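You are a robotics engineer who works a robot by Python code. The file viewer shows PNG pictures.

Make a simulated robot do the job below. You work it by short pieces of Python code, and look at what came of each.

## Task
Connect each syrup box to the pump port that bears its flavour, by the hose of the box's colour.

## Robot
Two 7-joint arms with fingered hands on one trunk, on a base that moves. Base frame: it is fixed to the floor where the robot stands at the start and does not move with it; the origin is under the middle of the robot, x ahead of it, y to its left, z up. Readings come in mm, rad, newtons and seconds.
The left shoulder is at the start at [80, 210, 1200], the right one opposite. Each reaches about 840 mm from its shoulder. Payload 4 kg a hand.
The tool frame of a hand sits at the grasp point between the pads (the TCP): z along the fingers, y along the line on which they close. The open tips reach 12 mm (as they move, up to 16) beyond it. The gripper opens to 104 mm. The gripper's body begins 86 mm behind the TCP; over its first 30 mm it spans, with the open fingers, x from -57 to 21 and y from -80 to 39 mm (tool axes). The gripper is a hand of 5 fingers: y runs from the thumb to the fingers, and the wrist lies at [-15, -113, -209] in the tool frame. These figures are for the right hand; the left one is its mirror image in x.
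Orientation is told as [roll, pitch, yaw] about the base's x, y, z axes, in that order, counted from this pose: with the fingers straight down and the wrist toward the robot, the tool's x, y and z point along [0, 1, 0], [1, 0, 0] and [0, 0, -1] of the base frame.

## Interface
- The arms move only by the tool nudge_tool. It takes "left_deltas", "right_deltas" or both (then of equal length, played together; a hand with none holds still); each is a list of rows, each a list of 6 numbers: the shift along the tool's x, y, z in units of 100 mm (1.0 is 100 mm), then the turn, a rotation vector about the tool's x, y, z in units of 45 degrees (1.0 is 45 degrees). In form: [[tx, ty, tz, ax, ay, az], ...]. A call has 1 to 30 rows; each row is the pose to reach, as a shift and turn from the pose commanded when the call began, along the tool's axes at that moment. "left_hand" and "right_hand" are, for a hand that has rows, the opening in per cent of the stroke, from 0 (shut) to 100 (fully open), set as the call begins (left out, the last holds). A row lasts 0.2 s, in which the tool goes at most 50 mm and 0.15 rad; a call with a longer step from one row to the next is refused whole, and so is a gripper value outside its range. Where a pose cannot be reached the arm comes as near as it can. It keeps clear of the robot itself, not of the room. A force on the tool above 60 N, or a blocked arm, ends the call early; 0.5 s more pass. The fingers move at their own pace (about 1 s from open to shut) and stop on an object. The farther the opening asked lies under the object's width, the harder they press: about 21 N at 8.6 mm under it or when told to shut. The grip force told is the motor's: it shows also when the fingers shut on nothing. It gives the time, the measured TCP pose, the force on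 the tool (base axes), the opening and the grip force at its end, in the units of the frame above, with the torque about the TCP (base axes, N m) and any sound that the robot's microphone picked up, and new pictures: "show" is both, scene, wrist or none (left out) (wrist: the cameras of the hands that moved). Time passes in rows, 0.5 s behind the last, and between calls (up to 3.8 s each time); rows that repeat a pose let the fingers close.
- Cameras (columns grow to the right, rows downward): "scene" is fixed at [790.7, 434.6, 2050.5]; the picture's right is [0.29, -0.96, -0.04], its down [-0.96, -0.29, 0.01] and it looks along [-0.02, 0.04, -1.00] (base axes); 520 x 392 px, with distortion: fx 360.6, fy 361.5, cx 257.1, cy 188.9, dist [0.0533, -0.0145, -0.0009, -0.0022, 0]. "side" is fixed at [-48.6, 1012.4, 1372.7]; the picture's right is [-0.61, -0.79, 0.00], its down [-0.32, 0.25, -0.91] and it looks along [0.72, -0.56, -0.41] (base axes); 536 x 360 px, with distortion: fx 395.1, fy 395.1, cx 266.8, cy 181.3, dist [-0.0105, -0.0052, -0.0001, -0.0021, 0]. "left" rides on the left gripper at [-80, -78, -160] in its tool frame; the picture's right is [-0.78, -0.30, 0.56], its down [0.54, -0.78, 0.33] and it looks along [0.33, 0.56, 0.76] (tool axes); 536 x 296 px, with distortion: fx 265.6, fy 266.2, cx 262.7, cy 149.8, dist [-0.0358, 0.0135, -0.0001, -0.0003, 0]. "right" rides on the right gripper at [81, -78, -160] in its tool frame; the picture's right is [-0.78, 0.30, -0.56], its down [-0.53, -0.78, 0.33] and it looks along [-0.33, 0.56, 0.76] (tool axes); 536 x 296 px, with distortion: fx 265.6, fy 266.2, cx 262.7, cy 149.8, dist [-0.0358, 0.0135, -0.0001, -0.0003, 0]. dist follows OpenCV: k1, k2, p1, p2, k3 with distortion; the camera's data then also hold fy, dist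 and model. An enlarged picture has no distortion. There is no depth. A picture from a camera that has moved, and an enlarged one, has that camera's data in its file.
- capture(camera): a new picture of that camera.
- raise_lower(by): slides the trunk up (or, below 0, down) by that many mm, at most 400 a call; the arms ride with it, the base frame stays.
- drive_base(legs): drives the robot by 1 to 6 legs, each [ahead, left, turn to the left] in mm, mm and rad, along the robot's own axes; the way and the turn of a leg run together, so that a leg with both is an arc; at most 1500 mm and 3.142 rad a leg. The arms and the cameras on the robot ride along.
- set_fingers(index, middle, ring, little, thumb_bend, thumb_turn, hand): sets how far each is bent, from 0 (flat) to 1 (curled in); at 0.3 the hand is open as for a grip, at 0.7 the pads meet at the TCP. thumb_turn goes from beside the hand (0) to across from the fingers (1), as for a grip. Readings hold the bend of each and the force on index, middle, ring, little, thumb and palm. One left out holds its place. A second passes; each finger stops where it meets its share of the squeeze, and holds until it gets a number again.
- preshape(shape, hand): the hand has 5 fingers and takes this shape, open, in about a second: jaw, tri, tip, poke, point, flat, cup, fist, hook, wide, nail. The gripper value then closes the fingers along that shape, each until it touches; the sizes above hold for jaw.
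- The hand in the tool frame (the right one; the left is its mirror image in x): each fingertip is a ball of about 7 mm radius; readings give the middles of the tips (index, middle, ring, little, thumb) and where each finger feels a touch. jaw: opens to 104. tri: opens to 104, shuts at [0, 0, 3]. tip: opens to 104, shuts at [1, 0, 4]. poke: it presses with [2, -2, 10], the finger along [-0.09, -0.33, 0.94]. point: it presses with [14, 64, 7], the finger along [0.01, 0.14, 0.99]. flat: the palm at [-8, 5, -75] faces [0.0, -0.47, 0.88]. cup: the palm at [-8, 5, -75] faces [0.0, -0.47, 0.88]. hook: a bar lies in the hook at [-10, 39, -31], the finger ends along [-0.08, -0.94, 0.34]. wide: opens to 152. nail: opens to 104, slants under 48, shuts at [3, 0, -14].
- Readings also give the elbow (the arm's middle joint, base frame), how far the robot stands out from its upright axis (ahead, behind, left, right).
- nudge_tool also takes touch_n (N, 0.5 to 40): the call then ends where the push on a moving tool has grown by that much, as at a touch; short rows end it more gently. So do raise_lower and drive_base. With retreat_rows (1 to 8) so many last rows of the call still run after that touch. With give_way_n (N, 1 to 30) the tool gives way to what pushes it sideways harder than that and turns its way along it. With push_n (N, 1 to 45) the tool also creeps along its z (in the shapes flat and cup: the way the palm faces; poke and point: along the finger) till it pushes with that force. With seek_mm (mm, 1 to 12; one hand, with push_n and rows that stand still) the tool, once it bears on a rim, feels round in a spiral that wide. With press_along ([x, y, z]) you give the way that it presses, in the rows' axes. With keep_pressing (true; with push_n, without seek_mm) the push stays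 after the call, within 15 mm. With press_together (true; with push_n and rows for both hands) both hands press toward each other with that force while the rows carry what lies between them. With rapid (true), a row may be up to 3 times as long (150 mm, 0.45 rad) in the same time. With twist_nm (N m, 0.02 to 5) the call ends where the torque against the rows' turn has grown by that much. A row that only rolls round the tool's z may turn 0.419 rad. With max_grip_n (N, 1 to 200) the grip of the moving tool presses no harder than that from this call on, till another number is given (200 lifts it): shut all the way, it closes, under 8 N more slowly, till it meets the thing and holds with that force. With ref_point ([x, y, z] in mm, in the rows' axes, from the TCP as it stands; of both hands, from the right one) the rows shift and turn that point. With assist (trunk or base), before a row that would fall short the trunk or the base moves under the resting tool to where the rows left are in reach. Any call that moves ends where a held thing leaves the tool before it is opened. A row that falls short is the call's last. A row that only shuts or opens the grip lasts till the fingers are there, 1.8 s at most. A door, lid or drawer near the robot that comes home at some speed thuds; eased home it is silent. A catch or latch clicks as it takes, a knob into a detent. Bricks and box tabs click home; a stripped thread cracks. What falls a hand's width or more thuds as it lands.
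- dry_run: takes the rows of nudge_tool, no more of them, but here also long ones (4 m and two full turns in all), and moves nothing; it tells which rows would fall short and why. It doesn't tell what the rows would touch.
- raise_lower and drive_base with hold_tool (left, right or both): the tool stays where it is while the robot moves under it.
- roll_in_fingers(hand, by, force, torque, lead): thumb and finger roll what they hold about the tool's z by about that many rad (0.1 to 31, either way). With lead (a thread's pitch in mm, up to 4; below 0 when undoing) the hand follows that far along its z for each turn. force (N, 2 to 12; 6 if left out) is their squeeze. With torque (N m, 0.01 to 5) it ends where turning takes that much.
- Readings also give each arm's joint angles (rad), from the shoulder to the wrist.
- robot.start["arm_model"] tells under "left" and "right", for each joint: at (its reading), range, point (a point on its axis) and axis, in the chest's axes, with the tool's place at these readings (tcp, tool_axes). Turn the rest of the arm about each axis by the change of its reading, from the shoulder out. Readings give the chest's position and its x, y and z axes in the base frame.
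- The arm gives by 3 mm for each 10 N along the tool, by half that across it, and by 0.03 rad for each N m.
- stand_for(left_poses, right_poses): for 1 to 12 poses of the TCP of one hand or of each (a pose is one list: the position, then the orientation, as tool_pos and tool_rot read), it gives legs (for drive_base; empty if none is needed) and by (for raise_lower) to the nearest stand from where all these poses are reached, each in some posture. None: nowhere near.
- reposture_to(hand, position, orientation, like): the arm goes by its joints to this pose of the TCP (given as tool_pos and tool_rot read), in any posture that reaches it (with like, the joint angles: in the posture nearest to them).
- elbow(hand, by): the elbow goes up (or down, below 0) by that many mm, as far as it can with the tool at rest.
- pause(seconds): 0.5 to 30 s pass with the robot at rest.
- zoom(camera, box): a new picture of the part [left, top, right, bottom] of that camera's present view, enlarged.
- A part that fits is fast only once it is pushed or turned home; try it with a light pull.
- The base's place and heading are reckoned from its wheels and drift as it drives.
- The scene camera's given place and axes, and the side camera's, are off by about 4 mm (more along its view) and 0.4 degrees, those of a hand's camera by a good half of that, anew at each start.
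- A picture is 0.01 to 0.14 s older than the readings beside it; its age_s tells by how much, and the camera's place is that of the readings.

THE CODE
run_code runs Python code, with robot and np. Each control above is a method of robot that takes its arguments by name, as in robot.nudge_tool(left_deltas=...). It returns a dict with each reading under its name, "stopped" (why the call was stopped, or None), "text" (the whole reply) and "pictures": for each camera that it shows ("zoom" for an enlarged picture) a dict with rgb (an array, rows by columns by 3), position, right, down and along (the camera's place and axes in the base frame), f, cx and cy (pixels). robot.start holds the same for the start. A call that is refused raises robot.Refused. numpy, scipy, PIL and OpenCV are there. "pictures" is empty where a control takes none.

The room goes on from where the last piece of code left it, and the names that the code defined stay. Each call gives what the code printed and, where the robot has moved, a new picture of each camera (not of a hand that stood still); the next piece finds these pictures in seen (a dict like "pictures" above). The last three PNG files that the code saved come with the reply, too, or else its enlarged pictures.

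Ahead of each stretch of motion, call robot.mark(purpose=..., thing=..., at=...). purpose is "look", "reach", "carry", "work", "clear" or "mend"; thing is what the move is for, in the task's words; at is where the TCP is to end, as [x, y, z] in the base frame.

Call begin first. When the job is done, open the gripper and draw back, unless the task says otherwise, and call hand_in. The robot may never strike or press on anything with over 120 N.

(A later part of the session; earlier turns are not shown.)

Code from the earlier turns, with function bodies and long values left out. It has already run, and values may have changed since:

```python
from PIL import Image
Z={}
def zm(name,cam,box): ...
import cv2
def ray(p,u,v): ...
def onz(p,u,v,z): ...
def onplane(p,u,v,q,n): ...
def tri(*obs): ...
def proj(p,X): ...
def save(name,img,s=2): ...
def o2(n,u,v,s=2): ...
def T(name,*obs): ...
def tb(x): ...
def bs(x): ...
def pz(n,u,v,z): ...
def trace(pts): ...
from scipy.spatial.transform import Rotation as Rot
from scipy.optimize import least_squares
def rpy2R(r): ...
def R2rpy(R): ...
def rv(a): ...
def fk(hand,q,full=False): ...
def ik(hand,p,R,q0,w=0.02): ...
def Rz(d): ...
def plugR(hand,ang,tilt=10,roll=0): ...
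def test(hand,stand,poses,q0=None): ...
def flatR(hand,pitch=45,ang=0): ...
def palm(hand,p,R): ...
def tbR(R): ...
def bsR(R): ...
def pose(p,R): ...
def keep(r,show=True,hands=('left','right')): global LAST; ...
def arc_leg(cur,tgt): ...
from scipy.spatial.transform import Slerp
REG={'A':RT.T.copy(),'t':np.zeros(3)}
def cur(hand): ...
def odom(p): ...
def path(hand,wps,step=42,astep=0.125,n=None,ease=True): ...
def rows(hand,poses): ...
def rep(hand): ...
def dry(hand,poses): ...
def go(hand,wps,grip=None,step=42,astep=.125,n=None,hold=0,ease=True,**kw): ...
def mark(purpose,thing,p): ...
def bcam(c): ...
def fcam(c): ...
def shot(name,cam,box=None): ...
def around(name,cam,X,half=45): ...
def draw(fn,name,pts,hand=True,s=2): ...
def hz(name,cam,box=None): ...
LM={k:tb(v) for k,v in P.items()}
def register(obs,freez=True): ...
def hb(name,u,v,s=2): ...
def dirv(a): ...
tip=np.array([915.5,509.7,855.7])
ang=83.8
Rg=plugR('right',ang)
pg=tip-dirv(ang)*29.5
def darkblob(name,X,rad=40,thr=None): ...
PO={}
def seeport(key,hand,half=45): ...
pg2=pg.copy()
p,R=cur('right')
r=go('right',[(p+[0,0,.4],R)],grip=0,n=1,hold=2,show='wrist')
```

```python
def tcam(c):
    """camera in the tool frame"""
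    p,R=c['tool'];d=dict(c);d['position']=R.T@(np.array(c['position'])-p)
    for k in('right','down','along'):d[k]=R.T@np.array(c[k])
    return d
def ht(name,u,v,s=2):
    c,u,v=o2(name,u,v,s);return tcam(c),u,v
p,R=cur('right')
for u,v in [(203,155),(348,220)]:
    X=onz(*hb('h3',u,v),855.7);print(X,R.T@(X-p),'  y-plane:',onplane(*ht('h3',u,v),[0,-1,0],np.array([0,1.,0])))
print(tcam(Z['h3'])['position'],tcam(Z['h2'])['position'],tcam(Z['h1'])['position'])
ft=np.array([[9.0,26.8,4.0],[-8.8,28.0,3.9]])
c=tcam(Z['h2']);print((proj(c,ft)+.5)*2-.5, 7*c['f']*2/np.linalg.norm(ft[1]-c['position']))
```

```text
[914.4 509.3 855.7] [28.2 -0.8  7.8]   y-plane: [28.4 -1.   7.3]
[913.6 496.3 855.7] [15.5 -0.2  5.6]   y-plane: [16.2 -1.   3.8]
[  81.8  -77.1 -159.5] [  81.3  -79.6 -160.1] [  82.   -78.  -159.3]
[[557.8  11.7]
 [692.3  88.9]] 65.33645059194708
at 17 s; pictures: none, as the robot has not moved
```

```python
MOUNT={}
for hand,names in (('right',['h1','r1','r2','h2','r4','h3']),):
    Ms=[np.stack([tcam(Z[n])[k] for k in('right','down','along')],1) for n in names]
    M=Rot.from_matrix(Ms).mean().as_matrix();print(np.round(M.T,4).tolist())
MOUNT['right']=(np.array([81,-78,-160.]),M)
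S=np.diag([-1,1,1.]);MOUNT['left']=(S@MOUNT['right'][0],S@M@S)
def tcam(c,hand=None):
    hand=hand or c.get('hand','right');d=dict(c);d['position']=MOUNT[hand][0]
    for i,k in enumerate(('right','down','along')):d[k]=MOUNT[hand][1][:,i]
    return d
p,R=cur('right');up_t=R.T@[0,0,1.]
q=R.T@(np.array([0,0,855.7-p[2]]))
tip_t=onplane(*ht('h3',203,155),q,up_t)
e1=onplane(*ht('h3',414,115),q+up_t*4,up_t);e2=onplane(*ht('h3',700,259),q+up_t*4,up_t)
ax_t=(e1-e2)/np.linalg.norm(e1-e2);print(tip_t,np.round(ax_t,3).tolist(),np.round(R.T@dirv(ang),3).tolist())
def insR(hand,ax_t,ang,roll):
    """tool orientation that puts the plug axis ax_t level along bench angle ang"""
    R=plugR(hand,ang,10,roll);a=R@ax_t;b=dirv(ang);w=np.cross(a,b)
    return rv(w/ (np.linalg.norm(w)+1e-12)*np.arcsin(min(1,np.linalg.norm(w))))@R
Ri=insR('right',ax_t,0,15)
port=LM['p1'].copy()
def tcp_for(port,ang,R,tip_t,stand): return port-dirv(ang)*stand-R@tip_t
ps=tcp_for(port,0,Ri,tip_t,85);print(ps)
Rm=Slerp([0,1],Rot.from_matrix([R,Ri]))
wps=[(p+[0,-3,30],Rm(.08).as_matrix()),((925,420,908),Rm(.6).as_matrix()),(ps,Ri)]
dry('right',path('right',wps+[(tcp_for(port,0,Ri,tip_t,-12),Ri)]))
mark('carry','yellow hose',tcp_for(port,0,Ri,tip_t,0))
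r=go('right',wps,step=30,astep=.11,show='wrist');print(r['right_fingertips'],r['right_touch'])
around('h4','right',cur('right')[0],60);save('a.png',Z['h4']['rgb'])
around('h5','right',port,60);draw('b.png','h5',[port])
```

```text
[[-0.7759, 0.2963, -0.5569], [-0.5353, -0.7764, 0.3326], [-0.3338, 0.5562, 0.761]]
[27.5 -1.7  7.7] [0.984, -0.005, 0.177] [0.984, 0.0, 0.177]
[951.  352.3 898.5]
dry: every row is in reach
right fingertips at the last pose, as now bent (base frame): [[915.0, 676.0, 899.0], [900.0, 671.0, 896.0], [872.0, 665.0, 962.0], [861.0, 661.0, 965.0], [900.0, 698.0, 906.0]]
right p [950.  352.2 899.7] F [ 0.2  0.  -0.8] gap 11.7 grip 20.7 ff [9.3, 9.6, 0.0, 0.0, 19.0, 0.1] 
  q [-0.513, 0.576, 1.169, 1.71, -0.874, -1.62, 1.244] elbow [ 640.9  518.8 1010.6]
[[7.5, 11.8, 4.4], [-8.5, 12.2, 3.7], [-24.8, -4.5, -64.8], [-36.8, -5.8, -69.5], [-0.2, -15.4, 2.4]] [[8.6, 7.8, 4.1], [-8.4, 7.6, 3.4], None, None, [-0.9, -10.5, 3.1]]
at 20 s; pictures: scene, right, side, a.png, b.png
```

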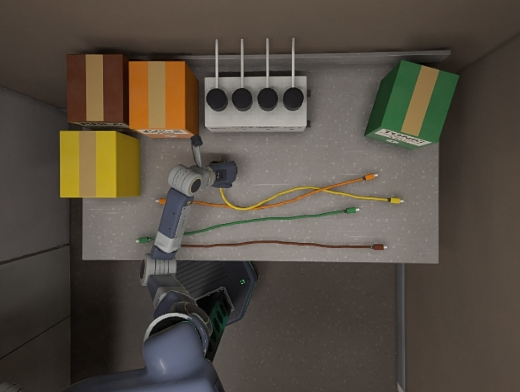

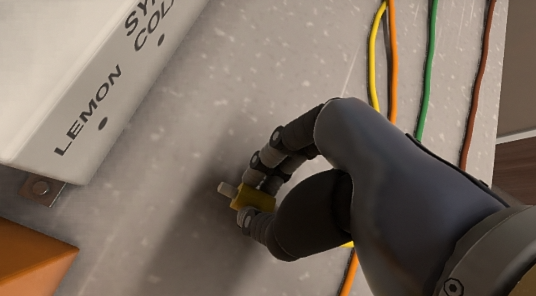

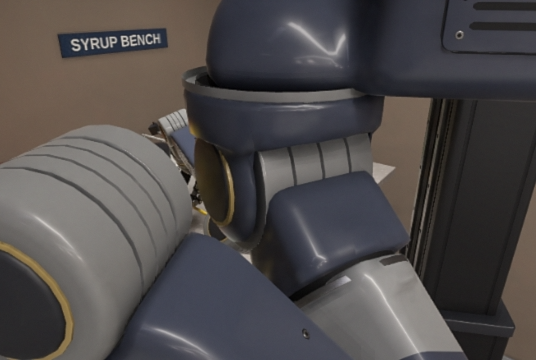

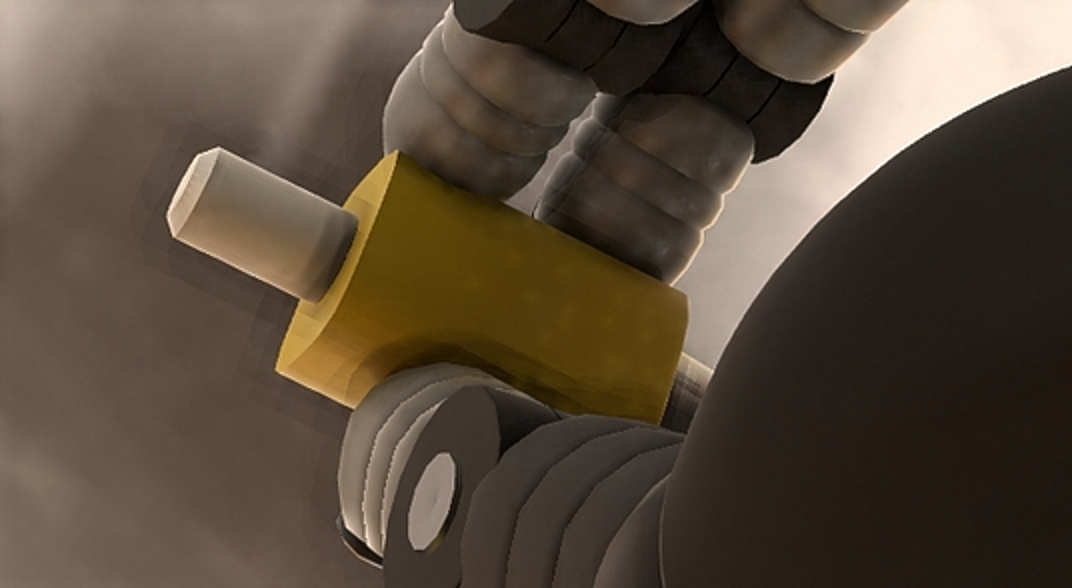

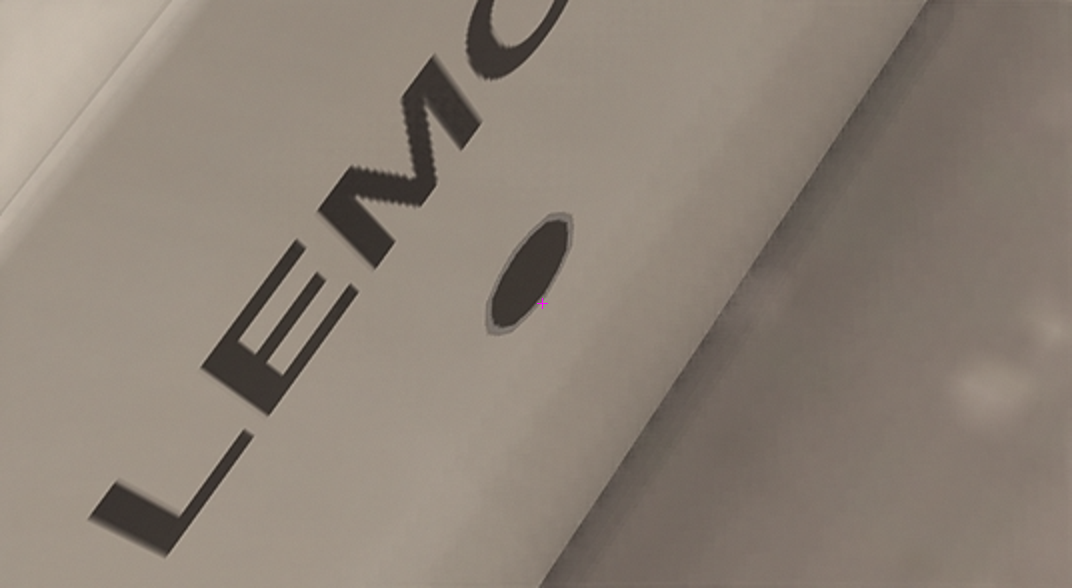

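```python
tip2=onplane(*ht('h4',190,190),q,up_t);print('tip now',tip2,'before',tip_t)
e1=onplane(*ht('h4',400,152),q+up_t*4,up_t);e2=onplane(*ht('h4',684,291),q+up_t*4,up_t);print(np.round((e1-e2)/np.linalg.norm(e1-e2),3).tolist())
p,R=cur('right');tw=p+R@tip2;print('tip bench',tw,'axis',np.round(R@ax_t,3).tolist())
o,d=ray(*ht('h5',529.5,273.5));o=p+R@o;d=R@d
print('port at z',o+d*(896.3-o[2])/d[2], 'port at u',o+d*(1064.4-o[0])/d[0])
u,v,st=darkblob('h5',port,60);PO['p1'].append((Z['h5'],u,v))
print(tri(*[(bcam(c),u,v) for c,u,v in PO['p1']]))
for u,v in [(565,213),(492,334)]:
    o,d=ray(*ht('h5',u,v));o=p+R@o;d=R@d;print(o+d*(896.3-o[2])/d[2])
```

```text
tip now [28.1 -2.8  7.8] before [27.5 -1.7  7.7]
[0.984, -0.015, 0.177]
tip bench [979.1 355.3 897.9] axis [1.0, -0.007, 0.004]
port at z [1066.7  351.4  896.3] port at u [1064.4  352.6  903.1]
(array([1066.7,  352.5,  894.6]), [0.2, 0.2])
[1067.1  346.1  896.3]
[1066.5  356.7  896.3]
at 20 s; pictures: none, as the robot has not moved
```

```python
tip_t=tip2
portc=np.array([1066.7,351.5,896.3])
R=cur('right')[1];Ri=rv([0,0,.007])@R
pa=tcp_for(portc,0,Ri,tip_t,5)
r=go('right',[(tcp_for(portc,0,Ri,tip_t,30),Ri),(pa,Ri)],step=22)
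p,R=cur('right');print('tip',p+R@tip_t)
def seek(hand,ang,push=15,mm=4,n=3):
    p,R=cur(hand)
    r=keep(robot.nudge_tool(**{hand+'_deltas':[[0]*6]*n},push_n=push,seek_mm=mm,press_along=[float(x) for x in R.T@dirv(ang)],show='wrist'))
    rep(hand);print([l for l in r['text'].split('\n') if not l.startswith(('left_','right_','chest','robot x','stands','trunk'))]);return r
mark('work','yellow hose',tcp_for(portc,0,Ri,tip_t,-12))
r=seek('right',0);p,R=cur('right');print('tip',p+R@tip_t,r['right_touch'])
BOX=[190,160,310,226]
hz('h6','right',BOX);save('a.png',Z['h6']['rgb'])
```

```text
right p [1033.   348.2  898.2] F [-0.6  0.   0.8] gap 11.6 grip 21.2 ff [9.4, 10.1, 0.0, 0.0, 19.4, 0.1] 
  q [-0.241, 0.782, 1.035, 1.367, -0.981, -1.499, 1.269] elbow [ 714.1  519.  1042. ]
tip [1062.1  351.6  896.4]
right p [1041.4  347.7  898.3] F [-0.1  0.3  0.3] gap 11.0 grip 20.6 ff [11.2, 8.7, 0.0, 0.0, 19.2, 0.1] 
  q [-0.183, 0.82, 0.995, 1.285, -1.014, -1.529, 1.279] elbow [ 728.4  513.  1054.4]
['time: 40.1', "right joints allow a turn about the tool's z of: [1.745, -4.363]", 'the right tool went since the first touch: [1.6, -0.1, 0.6]']
tip [1070.4  350.8  895. ] [[7.8, 6.6, 5.0], [-9.5, 7.1, 4.5], None, None, [0.1, -9.7, 4.2]]
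at 40 s; pictures: scene, right, side, a.png
```

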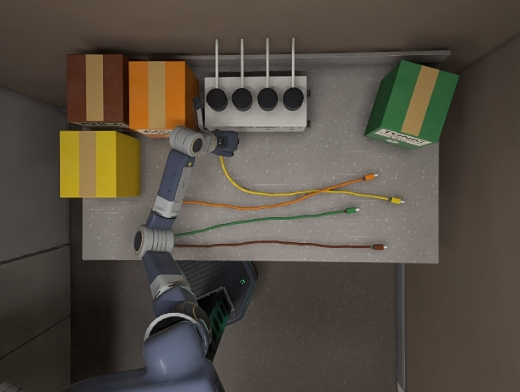

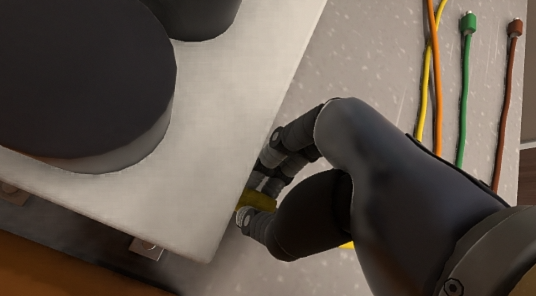

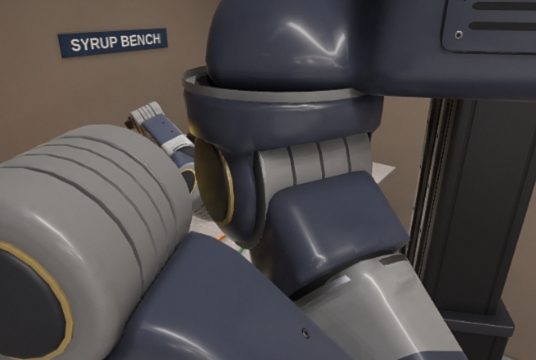

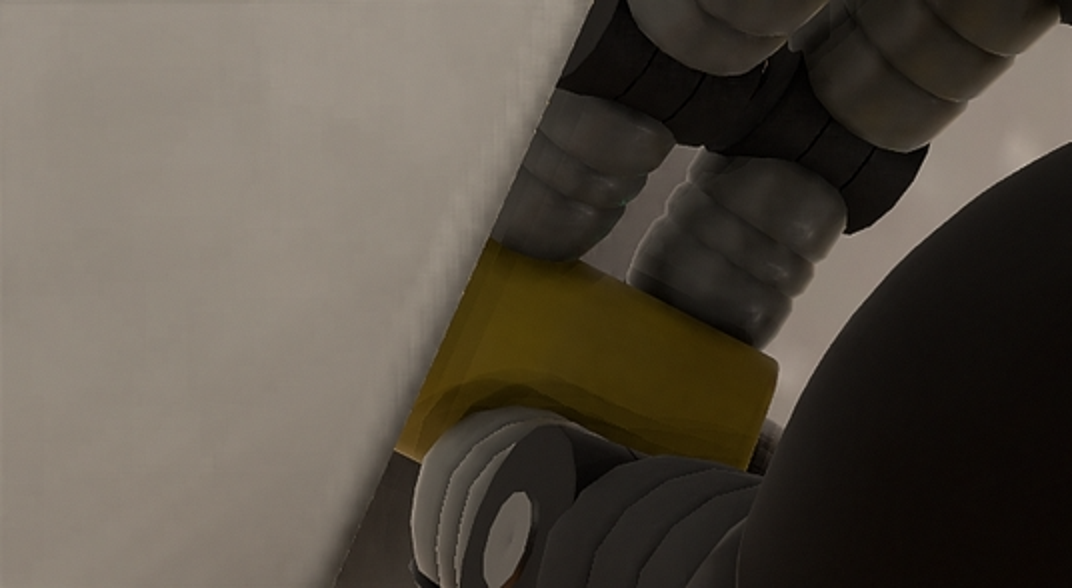

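```python
print(r['text'])
print('rear corner h4',onplane(*ht('h4',688,296),q+up_t*4,up_t),'h6',onplane(*ht('h6',778,364),q+up_t*4,up_t))
around('t1','scene',portc,30);around('s1','side',portc,35)
draw('a.png','t1',[portc]);draw('b.png','s1',[portc])
```

```text
time: 40.1
left_tool_pos: [169.9, 1075.6, 1091.3]
left_tool_rot: [-0.002, 0.003, 0.756]
left_wrist_force: [0.4, -0.1, 0.3]
left_mean force: [0.0, 0.06, 0.02]
left_ft_torque: [0.03, 0.01, 0.05]
left_finger_gap: 103.8
left_gripper_force: 0.1
left_shape: jaw
left_bend: [0.3, 0.3, 0.3, 0.3, 0.3, 0.97]
left_finger forces: [0.0, 0.0, 0.0, 0.0, 0.0, 0.1]
left_fingertips: [[-6.1, 58.0, 3.1], [10.9, 58.7, 4.2], [27.9, 59.6, -0.2], [42.9, 57.3, -19.1], [0.4, -59.4, 2.4]]
left_joint angles: [-0.876, -0.956, 2.082, 2.445, 1.496, -1.698, -0.014]
left_elbow: [-91.5, 874.5, 1091.6]
right_tool_pos: [899.8, 677.2, 903.4]
right_tool_rot: [0.129, 0.251, -1.269]
right_wrist_force: [-0.2, 0.2, 0.3]
right_mean force: [-4.76, -1.93, 0.26]
right_ft_torque: [0.05, -0.01, 0.0]
right_finger_gap: 11.0
right_gripper_force: 20.6
right_shape: tri
right_bend: [0.67, 0.67, 1.0, 1.0, 0.64, 1.0]
right_finger forces: [11.2, 8.7, 0.0, 0.0, 19.2, 0.1]
right_fingertips: [[7.2, 10.9, 3.0], [-10.7, 10.5, 4.2], [-24.8, -4.5, -64.8], [-36.8, -5.8, -69.5], [1.4, -15.1, 3.2]]
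right_touch: [[7.8, 6.6, 5.0], [-9.5, 7.1, 4.5], -, -, [0.1, -9.7, 4.2]]
right_joint angles: [-0.183, 0.82, 0.995, 1.285, -1.014, -1.529, 1.279]
right_elbow: [550.5, 734.6, 1059.5]
right joints allow a turn about the tool's z of: [1.745, -4.363]
the right tool went since the first touch: [1.6, -0.1, 0.6]
trunk travel left (down, up): [-646.0, 194.0]
robot x, y, heading: [236.5, 654.2, 0.757]
stands out: [539.0, 270.0, 446.0, 495.0]
chest position: [236.5, 656.0, 1272.1]
chest axes: [[0.727, 0.6866, -0.0015], [-0.6866, 0.727, -0.0005], [0.0007, 0.0014, 1.0]]
rear corner h4 [-11.8   6.7  -3.4] h6 [-13.3   5.1  -3.7]
at 40 s; pictures: a.png, b.png
```

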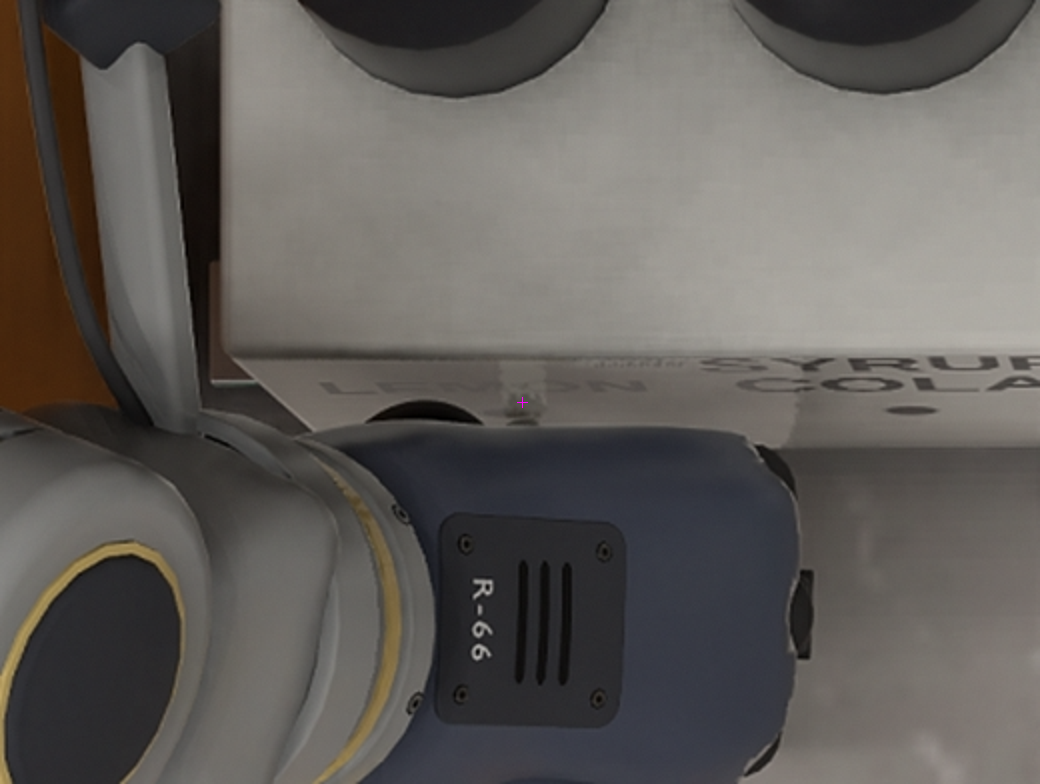

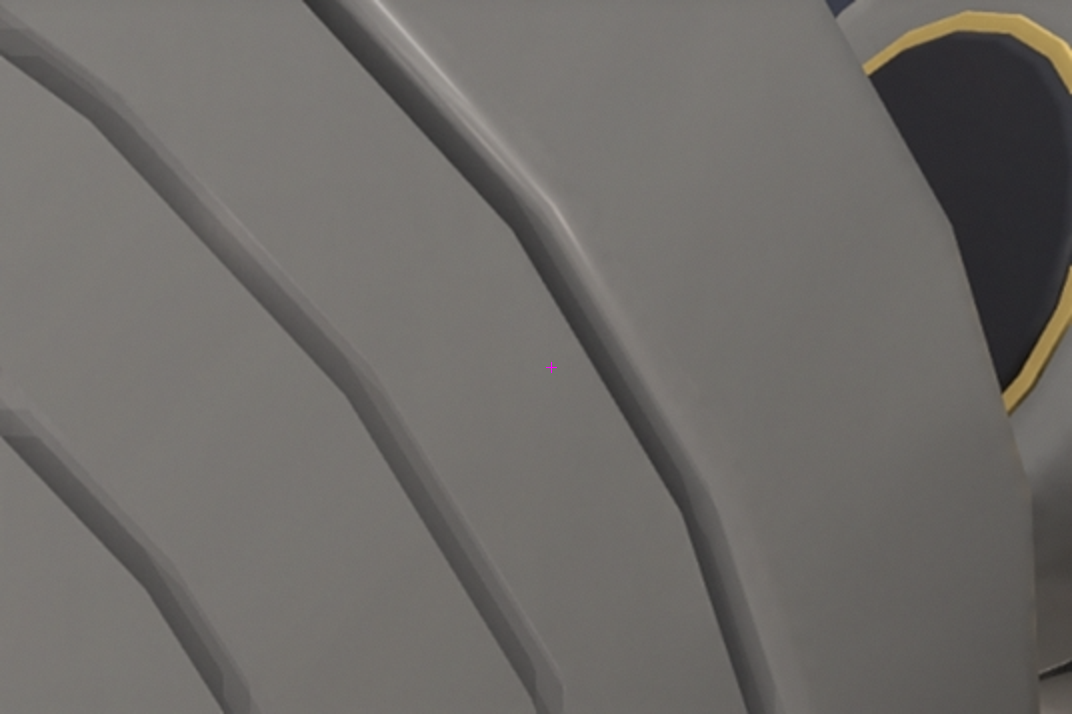

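```python
def rebox(src,ref):
    a,b=Z[src],Z[ref];s=b['f']/a['f']
    M=np.array([[s,0,b['cx']-s*a['cx']],[0,s,b['cy']-s*a['cy']]])
    return cv2.warpAffine(a['rgb'],M,(b['rgb'].shape[1],b['rgb'].shape[0]),flags=cv2.INTER_CUBIC)
ims=[rebox(n,'h3') for n in('h3','h4','h6')]
def stretch(im,g=.6): 
    im=im.astype(float);return np.clip(255*(im/np.percentile(im,99))**g,0,255)
save('a.png',np.vstack([stretch(i)[30:230,70:390] for i in ims]),3)
t=Z['t1']['rgb'][165:235,200:490].astype(float);t=np.clip((t-40)/(150-40)*255,0,255);save('b.png',t,4)
```

```text
at 40 s; pictures: a.png, b.png
```

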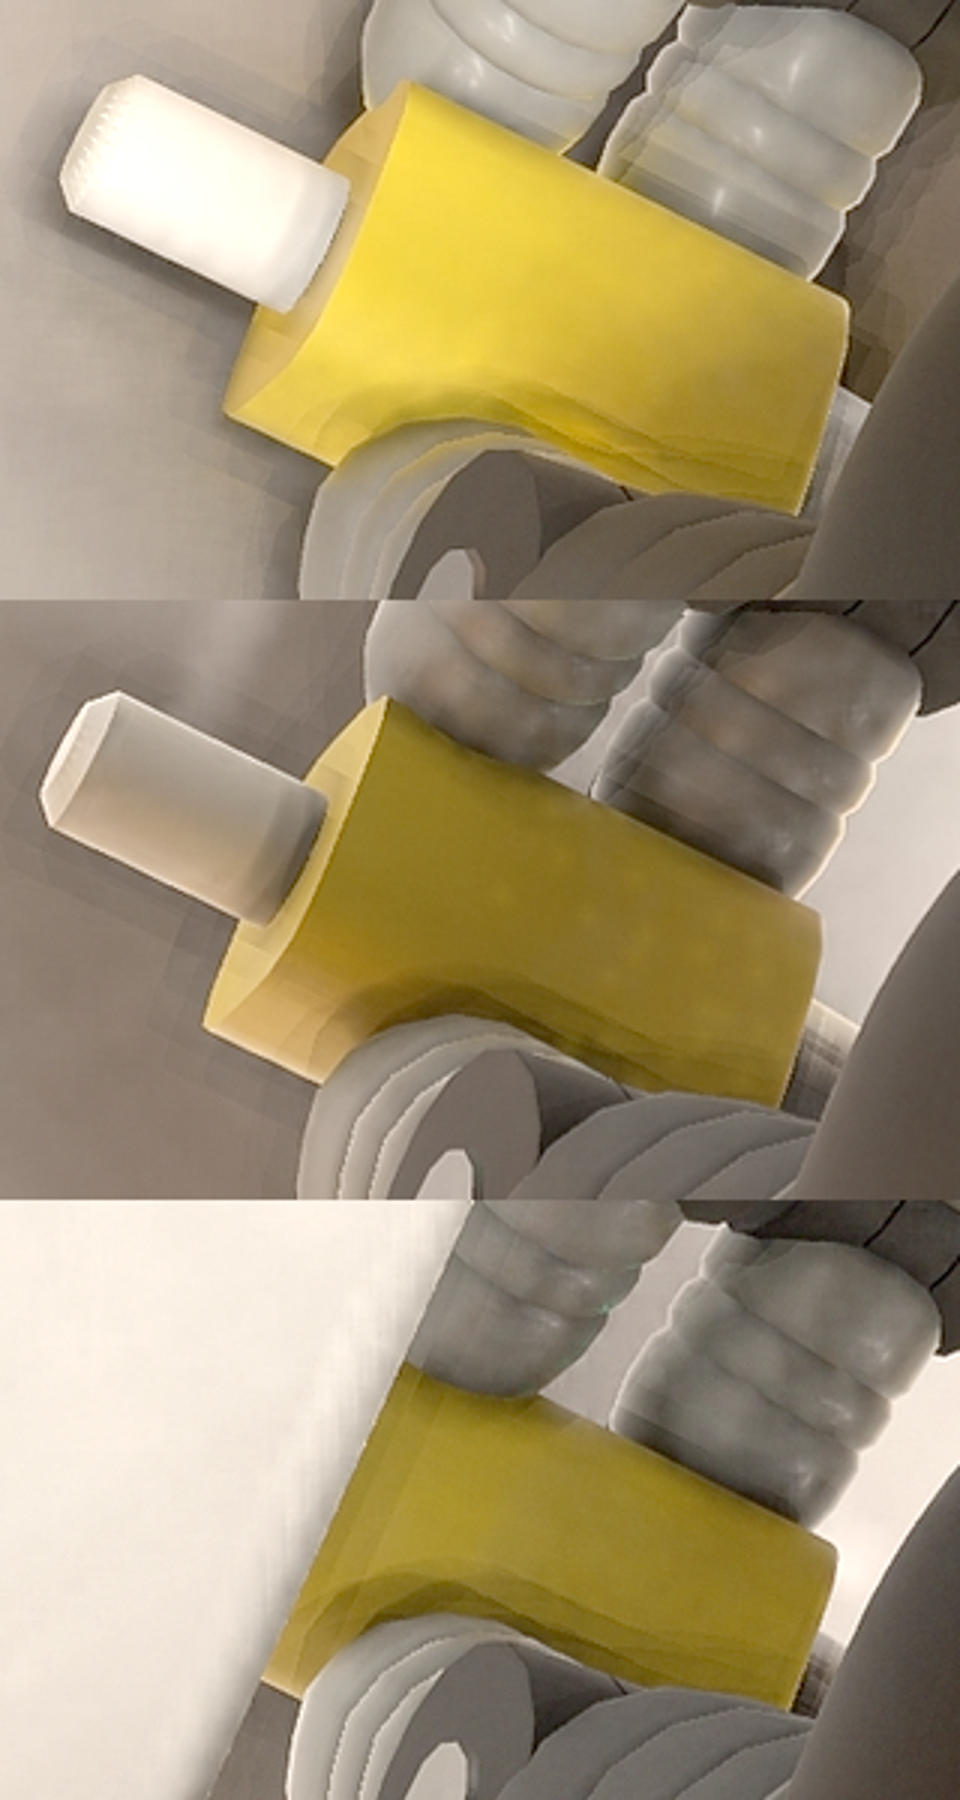

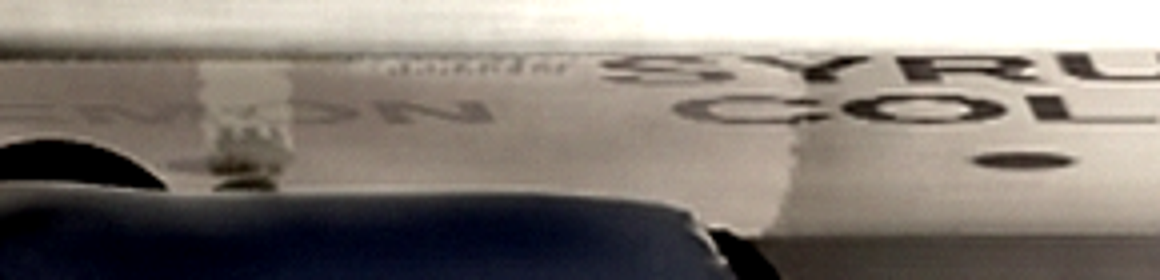

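```python
p,R=cur('right');mark('mend','yellow hose',p-[60,0,0])
r=go('right',[(p-[60,0,-2],R)],step=20);print(r['right_fingertips'],r['right_touch'])
BOX=[205,168,295,218]
hz('h7','right',BOX);save('a.png',stretch(Z['h7']['rgb']),2)
ims=[rebox(n,'h7') for n in('h3','h4')]
save('b.png',stretch(ims[0]),2);save('c.png',stretch(ims[1]),2)
```

```text
right p [979.1 347.3 900.9] F [-0.   0.9 -0.1] gap 10.2 grip 20.7 ff [10.4, 9.0, 0.0, 0.0, 18.9, 0.0] 
  q [-0.346, 0.67, 1.059, 1.559, -0.934, -1.621, 1.222] elbow [ 678.8  518.2 1024.3]
[[6.8, 9.8, 4.3], [-10.7, 10.5, 4.2], [-24.8, -4.5, -64.8], [-36.8, -5.8, -69.5], [1.4, -15.1, 3.2]] [[8.0, 7.2, 4.7], [-10.0, 5.2, 4.0], None, None, [-0.3, -10.2, 3.8]]
at 42 s; pictures: scene, right, side, a.png, b.png, c.png
```

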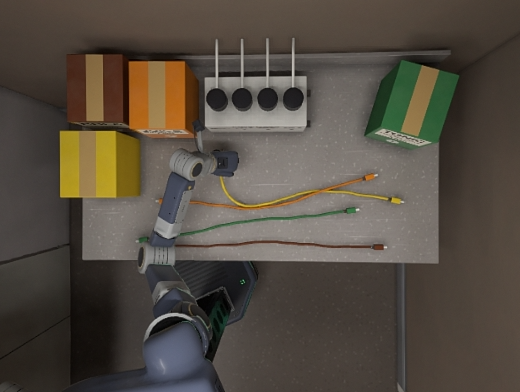

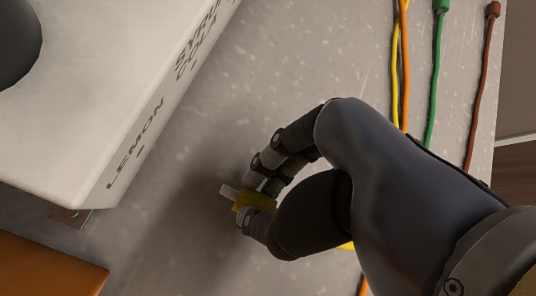

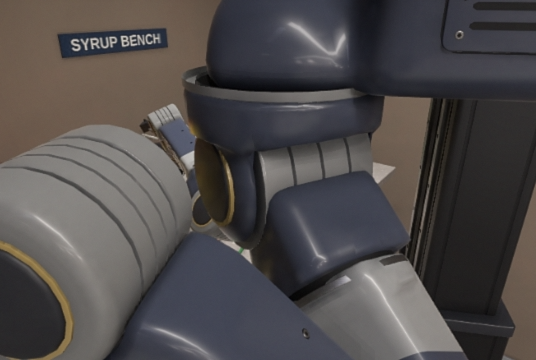

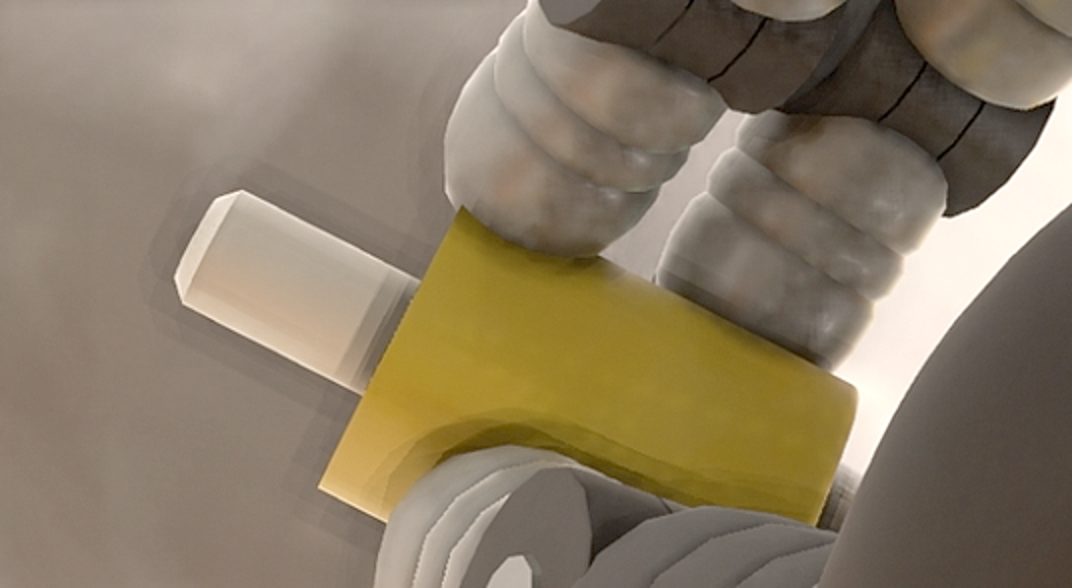

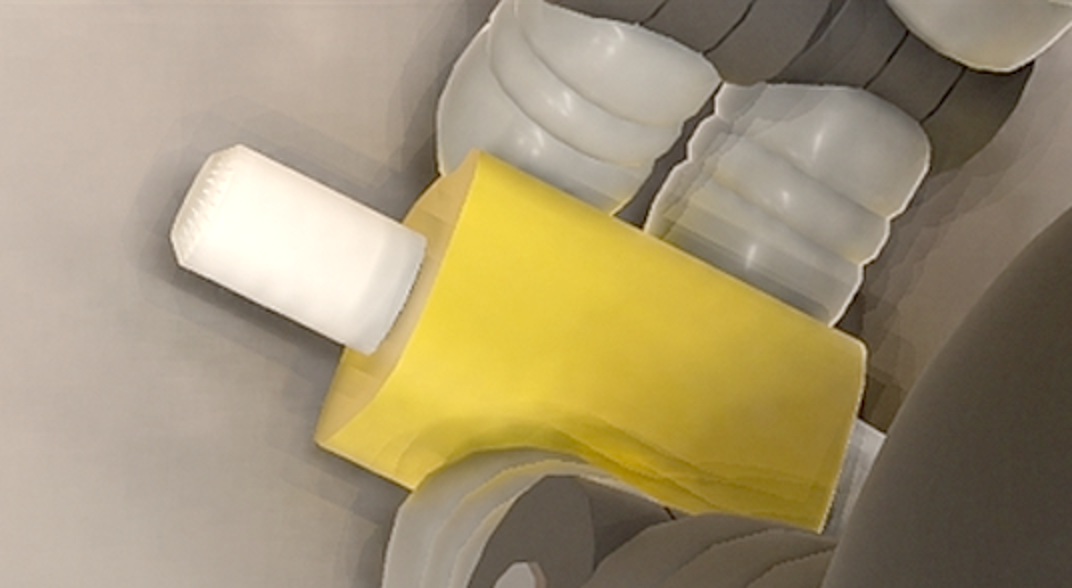

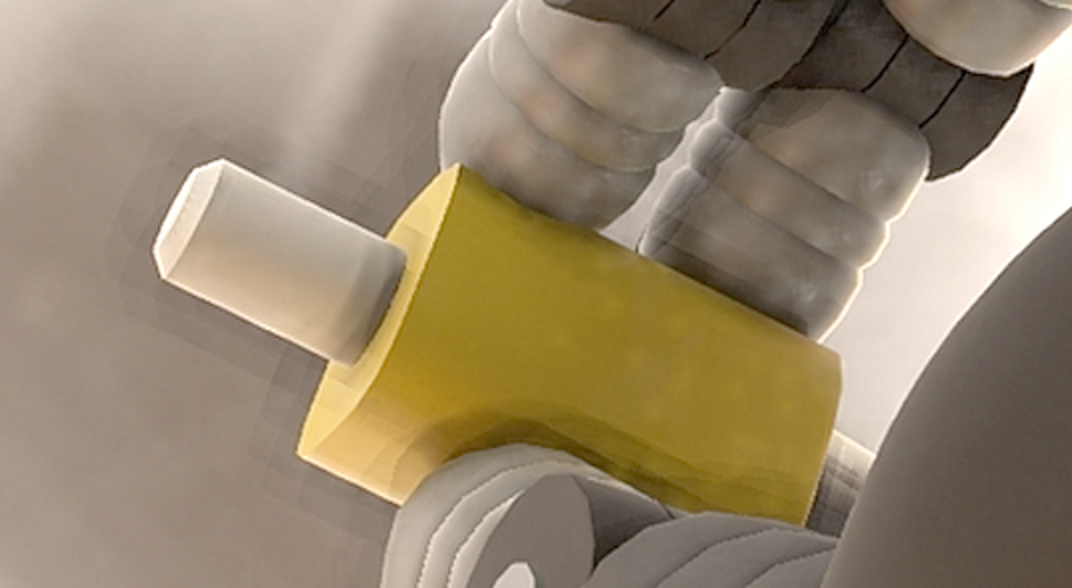

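```python
from scipy.spatial import ConvexHull
def section(a,b,n,N=96):
    t=np.linspace(0,2*np.pi,N,endpoint=False);c,s=np.cos(t),np.sin(t)
    return np.stack([a*np.sign(c)*np.abs(c)**(2/n),b*np.sign(s)*np.abs(s)**(2/n)],1)
def plugpose(x,s=1):
    """x: front-face centre (3), pitch (nose toward +z), yaw, roll; plug axis = s * local x"""
    R=Rot.from_euler('xyz',[x[5],-s*x[3],s*x[4]]).as_matrix();return np.array(x[:3]),R
def curves(x,D,cam,s=1):
    o,R=plugpose(x,s);a,b,n,Lb,rp,Lp,ch=D
    ring=lambda sec,xx:proj(cam,o+np.c_[np.full(len(sec),s*xx),sec]@R.T)
    sb=section(a,b,n);sp=section(rp,rp,2);st=section(rp-ch,rp-ch,2)
    C={'front':ring(sb,0),'rear':ring(sb,-Lb),'base':ring(sp,0),'cham':ring(sp,Lp-ch),'tip':ring(st,Lp)}
    for k,ks in(('body',('front','rear')),('pin',('base','cham','tip'))):
        pts=np.vstack([C[j] for j in ks]);C[k]=pts[ConvexHull(pts).vertices]
    return C
def dpoly(P_,q):
    A=P_;B=np.roll(P_,-1,0);d=B-A;t=np.clip(((q-A)*d).sum(1)/((d*d).sum(1)+1e-12),0,1);e=q-(A+t[:,None]*d);k=np.argmin((e*e).sum(1))
    ar=np.sum(A[:,0]*B[:,1]-A[:,1]*B[:,0]);return np.hypot(*e[k])*np.sign((d[k,0]*e[k,1]-d[k,1]*e[k,0])*ar)
PTS={'h3':dict(pin=[(240,145),(183,266),(222,153),(172,245),(190,193),(330,190),(275,310),(420,233),(365,350)],base=[(415,280),(395,322)],front=[(478,150),(316,440),(458,210),(436,275),(405,345),(380,385),(345,420),(440,178),(410,210),(343,352),(325,400)],body=[(560,190),(700,260),(850,336),(400,484),(350,458)],rear=[(866,350),(864,390),(845,460),(824,525)]),
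'h4':dict(pin=[(222,159),(166,279),(198,168),(154,248),(172,205),(310,203),(255,320),(400,249),(345,361)],base=[(395,292),(375,335)],front=[(458,163),(298,455),(437,230),(415,290),(388,350),(360,395),(325,437),(420,197),(392,232),(326,365),(305,420)],body=[(560,215),(700,284),(825,347),(390,500),(340,476)],rear=[(841,362),(840,400),(825,460),(806,522)]),
'h7':dict(pin=[(243,190),(186,305),(220,197),(175,278),(195,235),(330,234),(275,350),(410,276),(355,391)],front=[(462,206),(318,486),(440,245),(418,290),(390,345),(362,395),(340,440)],body=[(630,272),(720,318),(835,376),(380,518),(345,500)],rear=[(857,398),(850,440),(835,480),(818,525)])}
cam7=tcam(Z['h7'],'right')
def resid(x,D,pts,cam,s=1):
    C=curves(x,D,cam,s);return np.array([dpoly(C[k],(np.array(q)+.5)/2-.5) for k,v in pts.items() for q in v])
def f(z):
    D=[z[0],z[0],z[1],z[2],z[3],z[4],z[5]];e=[]
    for i,n in enumerate(PTS): e+=list(resid(z[6+6*i:12+6*i],D,PTS[n],cam7))
    o,R=plugpose(z[6:12]);e+=[(o-q)@up_t*10]
    return np.array(e)
x0=[16,-1,5.5,.177,0,0]
s=least_squares(f,[8.5,4,30,4,12,1]+x0+x0+[14,-3,10,.4,0,0],loss='soft_l1',x_scale=[1]*6+[1,1,1,.05,.05,.05]*3)
print(np.round(s.x[:6],2).tolist(),np.std(s.fun))
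for i,n in enumerate(PTS):
    x=s.x[6+6*i:12+6*i];o,R=plugpose(x);print(n,o,np.degrees(x[3:]),'tip',o+R[:,0]*s.x[4])
```

```text
[8.8, 3.82, 27.8, 3.93, 13.87, 1.13] 0.4950621730761022
h3 [14.5 -1.4  5.4] [10.7 -0.1  4.4] tip [28.2 -1.4  7.9]
h4 [14.3 -1.5  8.1] [11.   0.4  7.3] tip [27.9 -1.4 10.7]
h7 [11.8 -1.9  9.9] [20.5  5.5  6.9] tip [24.7 -0.6 14.7]
at 42 s; pictures: none, as the robot has not moved
```

```python
from scipy.ndimage import gaussian_filter, map_coordinates
DIM=[s.x[0],s.x[0],s.x[1],s.x[2],s.x[3],s.x[4],s.x[5]];LP=DIM[5]
def modelpts(x,cam,sg,D=DIM):
    """visible edge points in plug coordinates with tangents"""
    o,R=plugpose(x,sg);a,b,n,Lb,rp,Lp,ch=D;cl=R.T@(cam['position']-o);out=[]
    def sil(sec,x0,x1,m):
        ang=np.arctan2(np.cross(-cl[1:],sec-cl[1:]),(sec-cl[1:])@(-cl[1:]));i,j=np.argmin(ang),np.argmax(ang)
        for k in(i,j):
            for t in np.linspace(x0,x1,m): out.append(([sg*t,*sec[k]],[1,0,0]))
    def ringpts(sec,xx,near,stepn):
        tg=np.roll(sec,-1,0)-np.roll(sec,1,0);nr=np.c_[tg[:,1],-tg[:,0]];nr/=np.linalg.norm(nr,axis=1)[:,None]
        dv=cl[1:]-sec;fac=(nr*dv).sum(1)/np.linalg.norm(dv,axis=1)
        L=np.r_[0,np.cumsum(np.linalg.norm(np.diff(sec,axis=0),axis=1))];last=-9
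        for k in range(len(sec)):
            if (fac[k]>.25 if near else fac[k]<-.25) and L[k]-last>stepn:
                last=L[k];out.append(([sg*xx,*sec[k]],[0,*tg[k]]))
    sb=section(a,b,n,720);sp=section(rp,rp,2,360);st=section(rp-ch,rp-ch,2,360)
    sil(sb,-1.5,-Lb+1.5,14);sil(sp,2.5,Lp-ch-.8,9)
    ringpts(sb,0,True,1.2);ringpts(sb,-Lb,True,1.2)
    fv=sg*cl[0]/np.linalg.norm(cl)
    if fv>.06:
        n0=len(out);ringpts(sb,0,False,1.2)
        w=np.array([-cl[2],cl[1]]);w/=np.linalg.norm(w)
        out[n0:]=[e for e in out[n0:] if abs(np.array(e[0][1:])@w)>rp+.7]
        ringpts(sp,0,True,.9)
    ringpts(st,Lp,(sg*cl[0]-Lp)<0,.6)
    return np.array([e[0] for e in out]),np.array([e[1] for e in out],float)
def fitplug(name,x0,cam,sg=1,fn=None,prior=None,ranges=(14,10,7,5,3,3,2.5)):
    im=Z[name]['rgb'].astype(float);im=(im/255+.01)**.5
    gx=np.stack([gaussian_filter(im[...,c],.8,order=(0,1)) for c in range(3)]);gy=np.stack([gaussian_filter(im[...,c],.8,order=(1,0)) for c in range(3)])
    x=np.array(x0,float);x00=x.copy();H,Wd=im.shape[:2]
    for rg in ranges:
        Pm,Tm=modelpts(x,cam,sg);o,R=plugpose(x,sg);uv=proj(cam,o+Pm@R.T);t=proj(cam,o+(Pm+.01*Tm/np.linalg.norm(Tm,axis=1)[:,None])@R.T)-uv
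        t/=np.linalg.norm(t,axis=1)[:,None];nr=np.c_[-t[:,1],t[:,0]];ds=np.arange(-rg,rg+.01,.25)
        S_=uv[:,None]+ds[None,:,None]*nr[:,None]
        G=np.sqrt(sum((map_coordinates(gx[c],[S_[...,1],S_[...,0]],order=1)*nr[:,0,None]+map_coordinates(gy[c],[S_[...,1],S_[...,0]],order=1)*nr[:,1,None])**2 for c in range(3)))
        G=G*np.exp(-.5*(ds/(rg*.8))**2);k=G.argmax(1);g=G.max(1);ok=(g>.004)&(k>0)&(k<len(ds)-1);tgt=uv+ds[k,None]*nr;w=np.clip(g/.015,0,1)
        def f(x):
            o,R=plugpose(x,sg);return np.r_[(((proj(cam,o+Pm@R.T)-tgt)*nr).sum(1)*w)[ok],(x-x00)*[.1,.1,.1,2,2,3]]
        x=least_squares(f,x,loss='cauchy',f_scale=max(.5,rg/5),x_scale=[1,1,1,.05,.05,.05]).x
    e=f(x)[:-6];o,R=plugpose(x,sg)
    if fn:
        sc_=2;v=np.array(Image.fromarray(stretch(Z[name]['rgb']).astype(np.uint8)).resize((Wd*sc_,H*sc_),Image.BICUBIC))
        for u_,v_ in (proj(cam,o+modelpts(x,cam,sg)[0]@R.T)+.5)*sc_-.5: cv2.circle(v,(int(round(u_)),int(round(v_))),2,(255,0,255),-1)
        Image.fromarray(v).save(fn)
    tip=o+sg*R[:,0]*LP
    print(name,'front',o,'pitch,yaw,roll',np.degrees(x[3:]),'tip',tip,'inliers',int((abs(e)<.8).sum()),'/',len(Pm))
    return x,tip,sg*R[:,0]
X3=s.x[6:12];X4=s.x[12:18];X7=s.x[18:24]
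x,tp,ax=fitplug('h3',X3,tcam(Z['h3']),fn='a.png')
x,tp,ax=fitplug('h4',X3,tcam(Z['h4']))
x7,tp7,ax7=fitplug('h7',X7,tcam(Z['h7']),fn='b.png')
po,Ro=Z['h2']['tool'];pb,Rb=REG['A']@po+REG['t'],REG['A']@Ro
fr=Rb.T@(np.array([915.5,509.7,855.7])-dirv(83.8)*13.9-pb)
x,tp,ax=fitplug('h2',[*fr,.177,0,0],tcam(Z['h2']),fn='c.png');print('h2 tip bench',pb+Rb@tp,Rb@ax*100)
```

```text
h3 front [14.6 -1.4  5.2] pitch,yaw,roll [10.1 -0.5  4.6] tip [28.3 -1.6  7.6] inliers 111 / 129
h4 front [14.4 -1.7  7.9] pitch,yaw,roll [10.6 -0.3  6.4] tip [28.  -1.7 10.5] inliers 103 / 129
h7 front [11.6 -1.6 10.5] pitch,yaw,roll [20.   5.1 12.4] tip [24.6 -0.5 15.2] inliers 79 / 104
h2 front [12.5  1.7 15.3] pitch,yaw,roll [ 9.7 -0.3  3.8] tip [26.1  1.6 17.6] inliers 126 / 128
h2 tip bench [916.2 509.8 855.2] [10.4 99.5  1. ]
at 42 s; pictures: a.png, b.png, c.png
```

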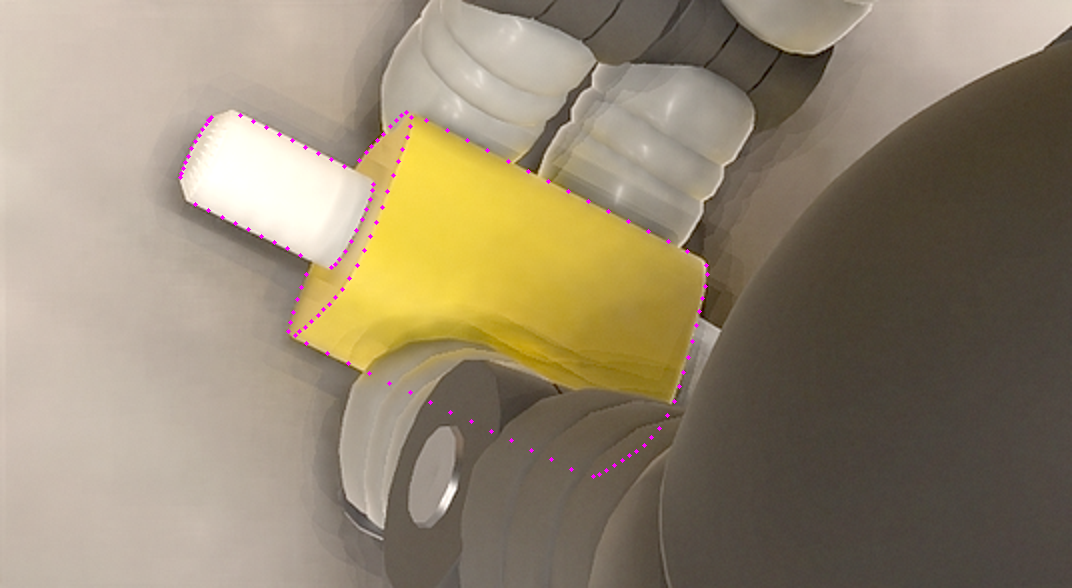

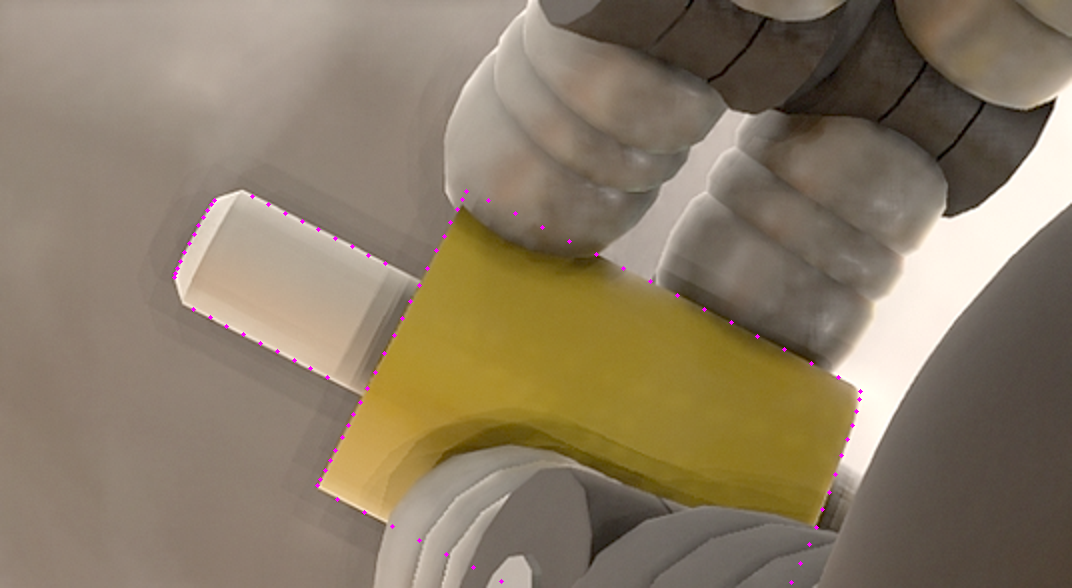

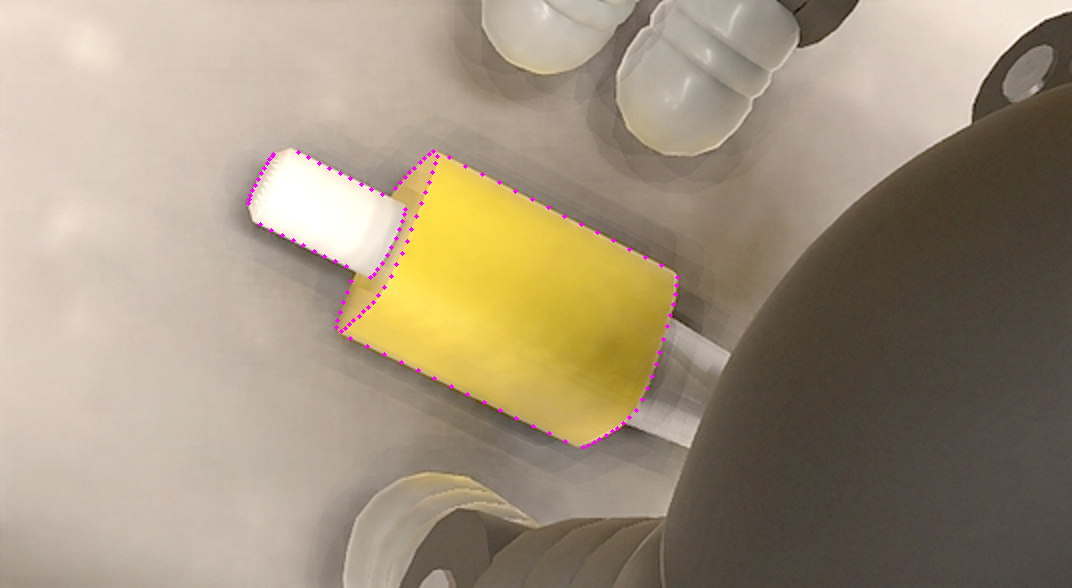

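```python
tip_t,ax_t=tp7,ax7
Ri=insR('right',ax_t,0,15);portc=np.array([1066.7,351.5,896.1])
mark('carry','yellow hose',tcp_for(portc,0,Ri,tip_t,0))
r=go('right',[(tcp_for(portc,0,Ri,tip_t,52),Ri)],step=15,astep=.06)
def bcam2(c,hand):
    p,R=c['tool'];pb,Rb=REG['A']@p+REG['t'],REG['A']@R;d=tcam(c,hand);d['position']=pb+Rb@d['position']
    for k in('right','down','along'):d[k]=Rb@d[k]
    return d
BOXES={'right':[205,168,295,218],'left':[230,168,320,218]}
def inhand(hand,x0,fn='a.png'):
    nm=f'ih{len(Z)}';hz(nm,hand,BOXES[hand]);return fitplug(nm,x0,tcam(Z[nm],hand),1 if hand=='right' else -1,fn=fn)
def lookport(hand,X,fn='b.png',half=45):
    nm=f'lp{len(Z)}';around(nm,hand,X,half);u,v,st=darkblob(nm,X,70);c=bcam2(Z[nm],hand)
    Y=onz(c,u,v,X[2]);print(nm,'blob',round(u,1),round(v,1),st,'at z:',Y)
    im=np.array(Image.fromarray(Z[nm]['rgb']).resize((1072,592),Image.BICUBIC));cv2.drawMarker(im,(int(2*u+1),int(2*v+1)),(0,255,0),cv2.MARKER_CROSS,12,1);Image.fromarray(im).save(fn)
    return Y,(Z[nm],u,v)
xx,tip_t,ax_t=inhand('right',x7)
Y,ob=lookport('right',portc);PO['p1'].append(ob)
p,R=cur('right');print('tip',p+R@tip_t,'axis',R@ax_t*100)
print(tri(*[(bcam2(c,'right'),u,v) for c,u,v in PO['p1']]))
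```

```text
right p [987.  345.8 901.1] F [-0.4 -0.3 -0.6] gap 10.8 grip 20.7 ff [9.7, 10.2, 0.1, 0.0, 19.8, 0.1] 
  q [-0.49, 0.497, 1.141, 1.721, -0.723, -1.454, 1.285] elbow [ 630.7  500.1 1001.7]
ih37 front [11.3 -1.5 10.6] pitch,yaw,roll [19.4  4.5 13.6] tip [24.4 -0.5 15.2] inliers 69 / 104
lp38 blob 275.9 165.1 [  44   65 1418] at z: [1066.9  352.   896.1]
tip [1014.9  350.2  896. ] axis [100.    1.1   0.9]
(array([1067.7,  351.6,  894.2]), [0.6, 0.6, 0.2])
at 43 s; pictures: scene, right, side, a.png, b.png
```

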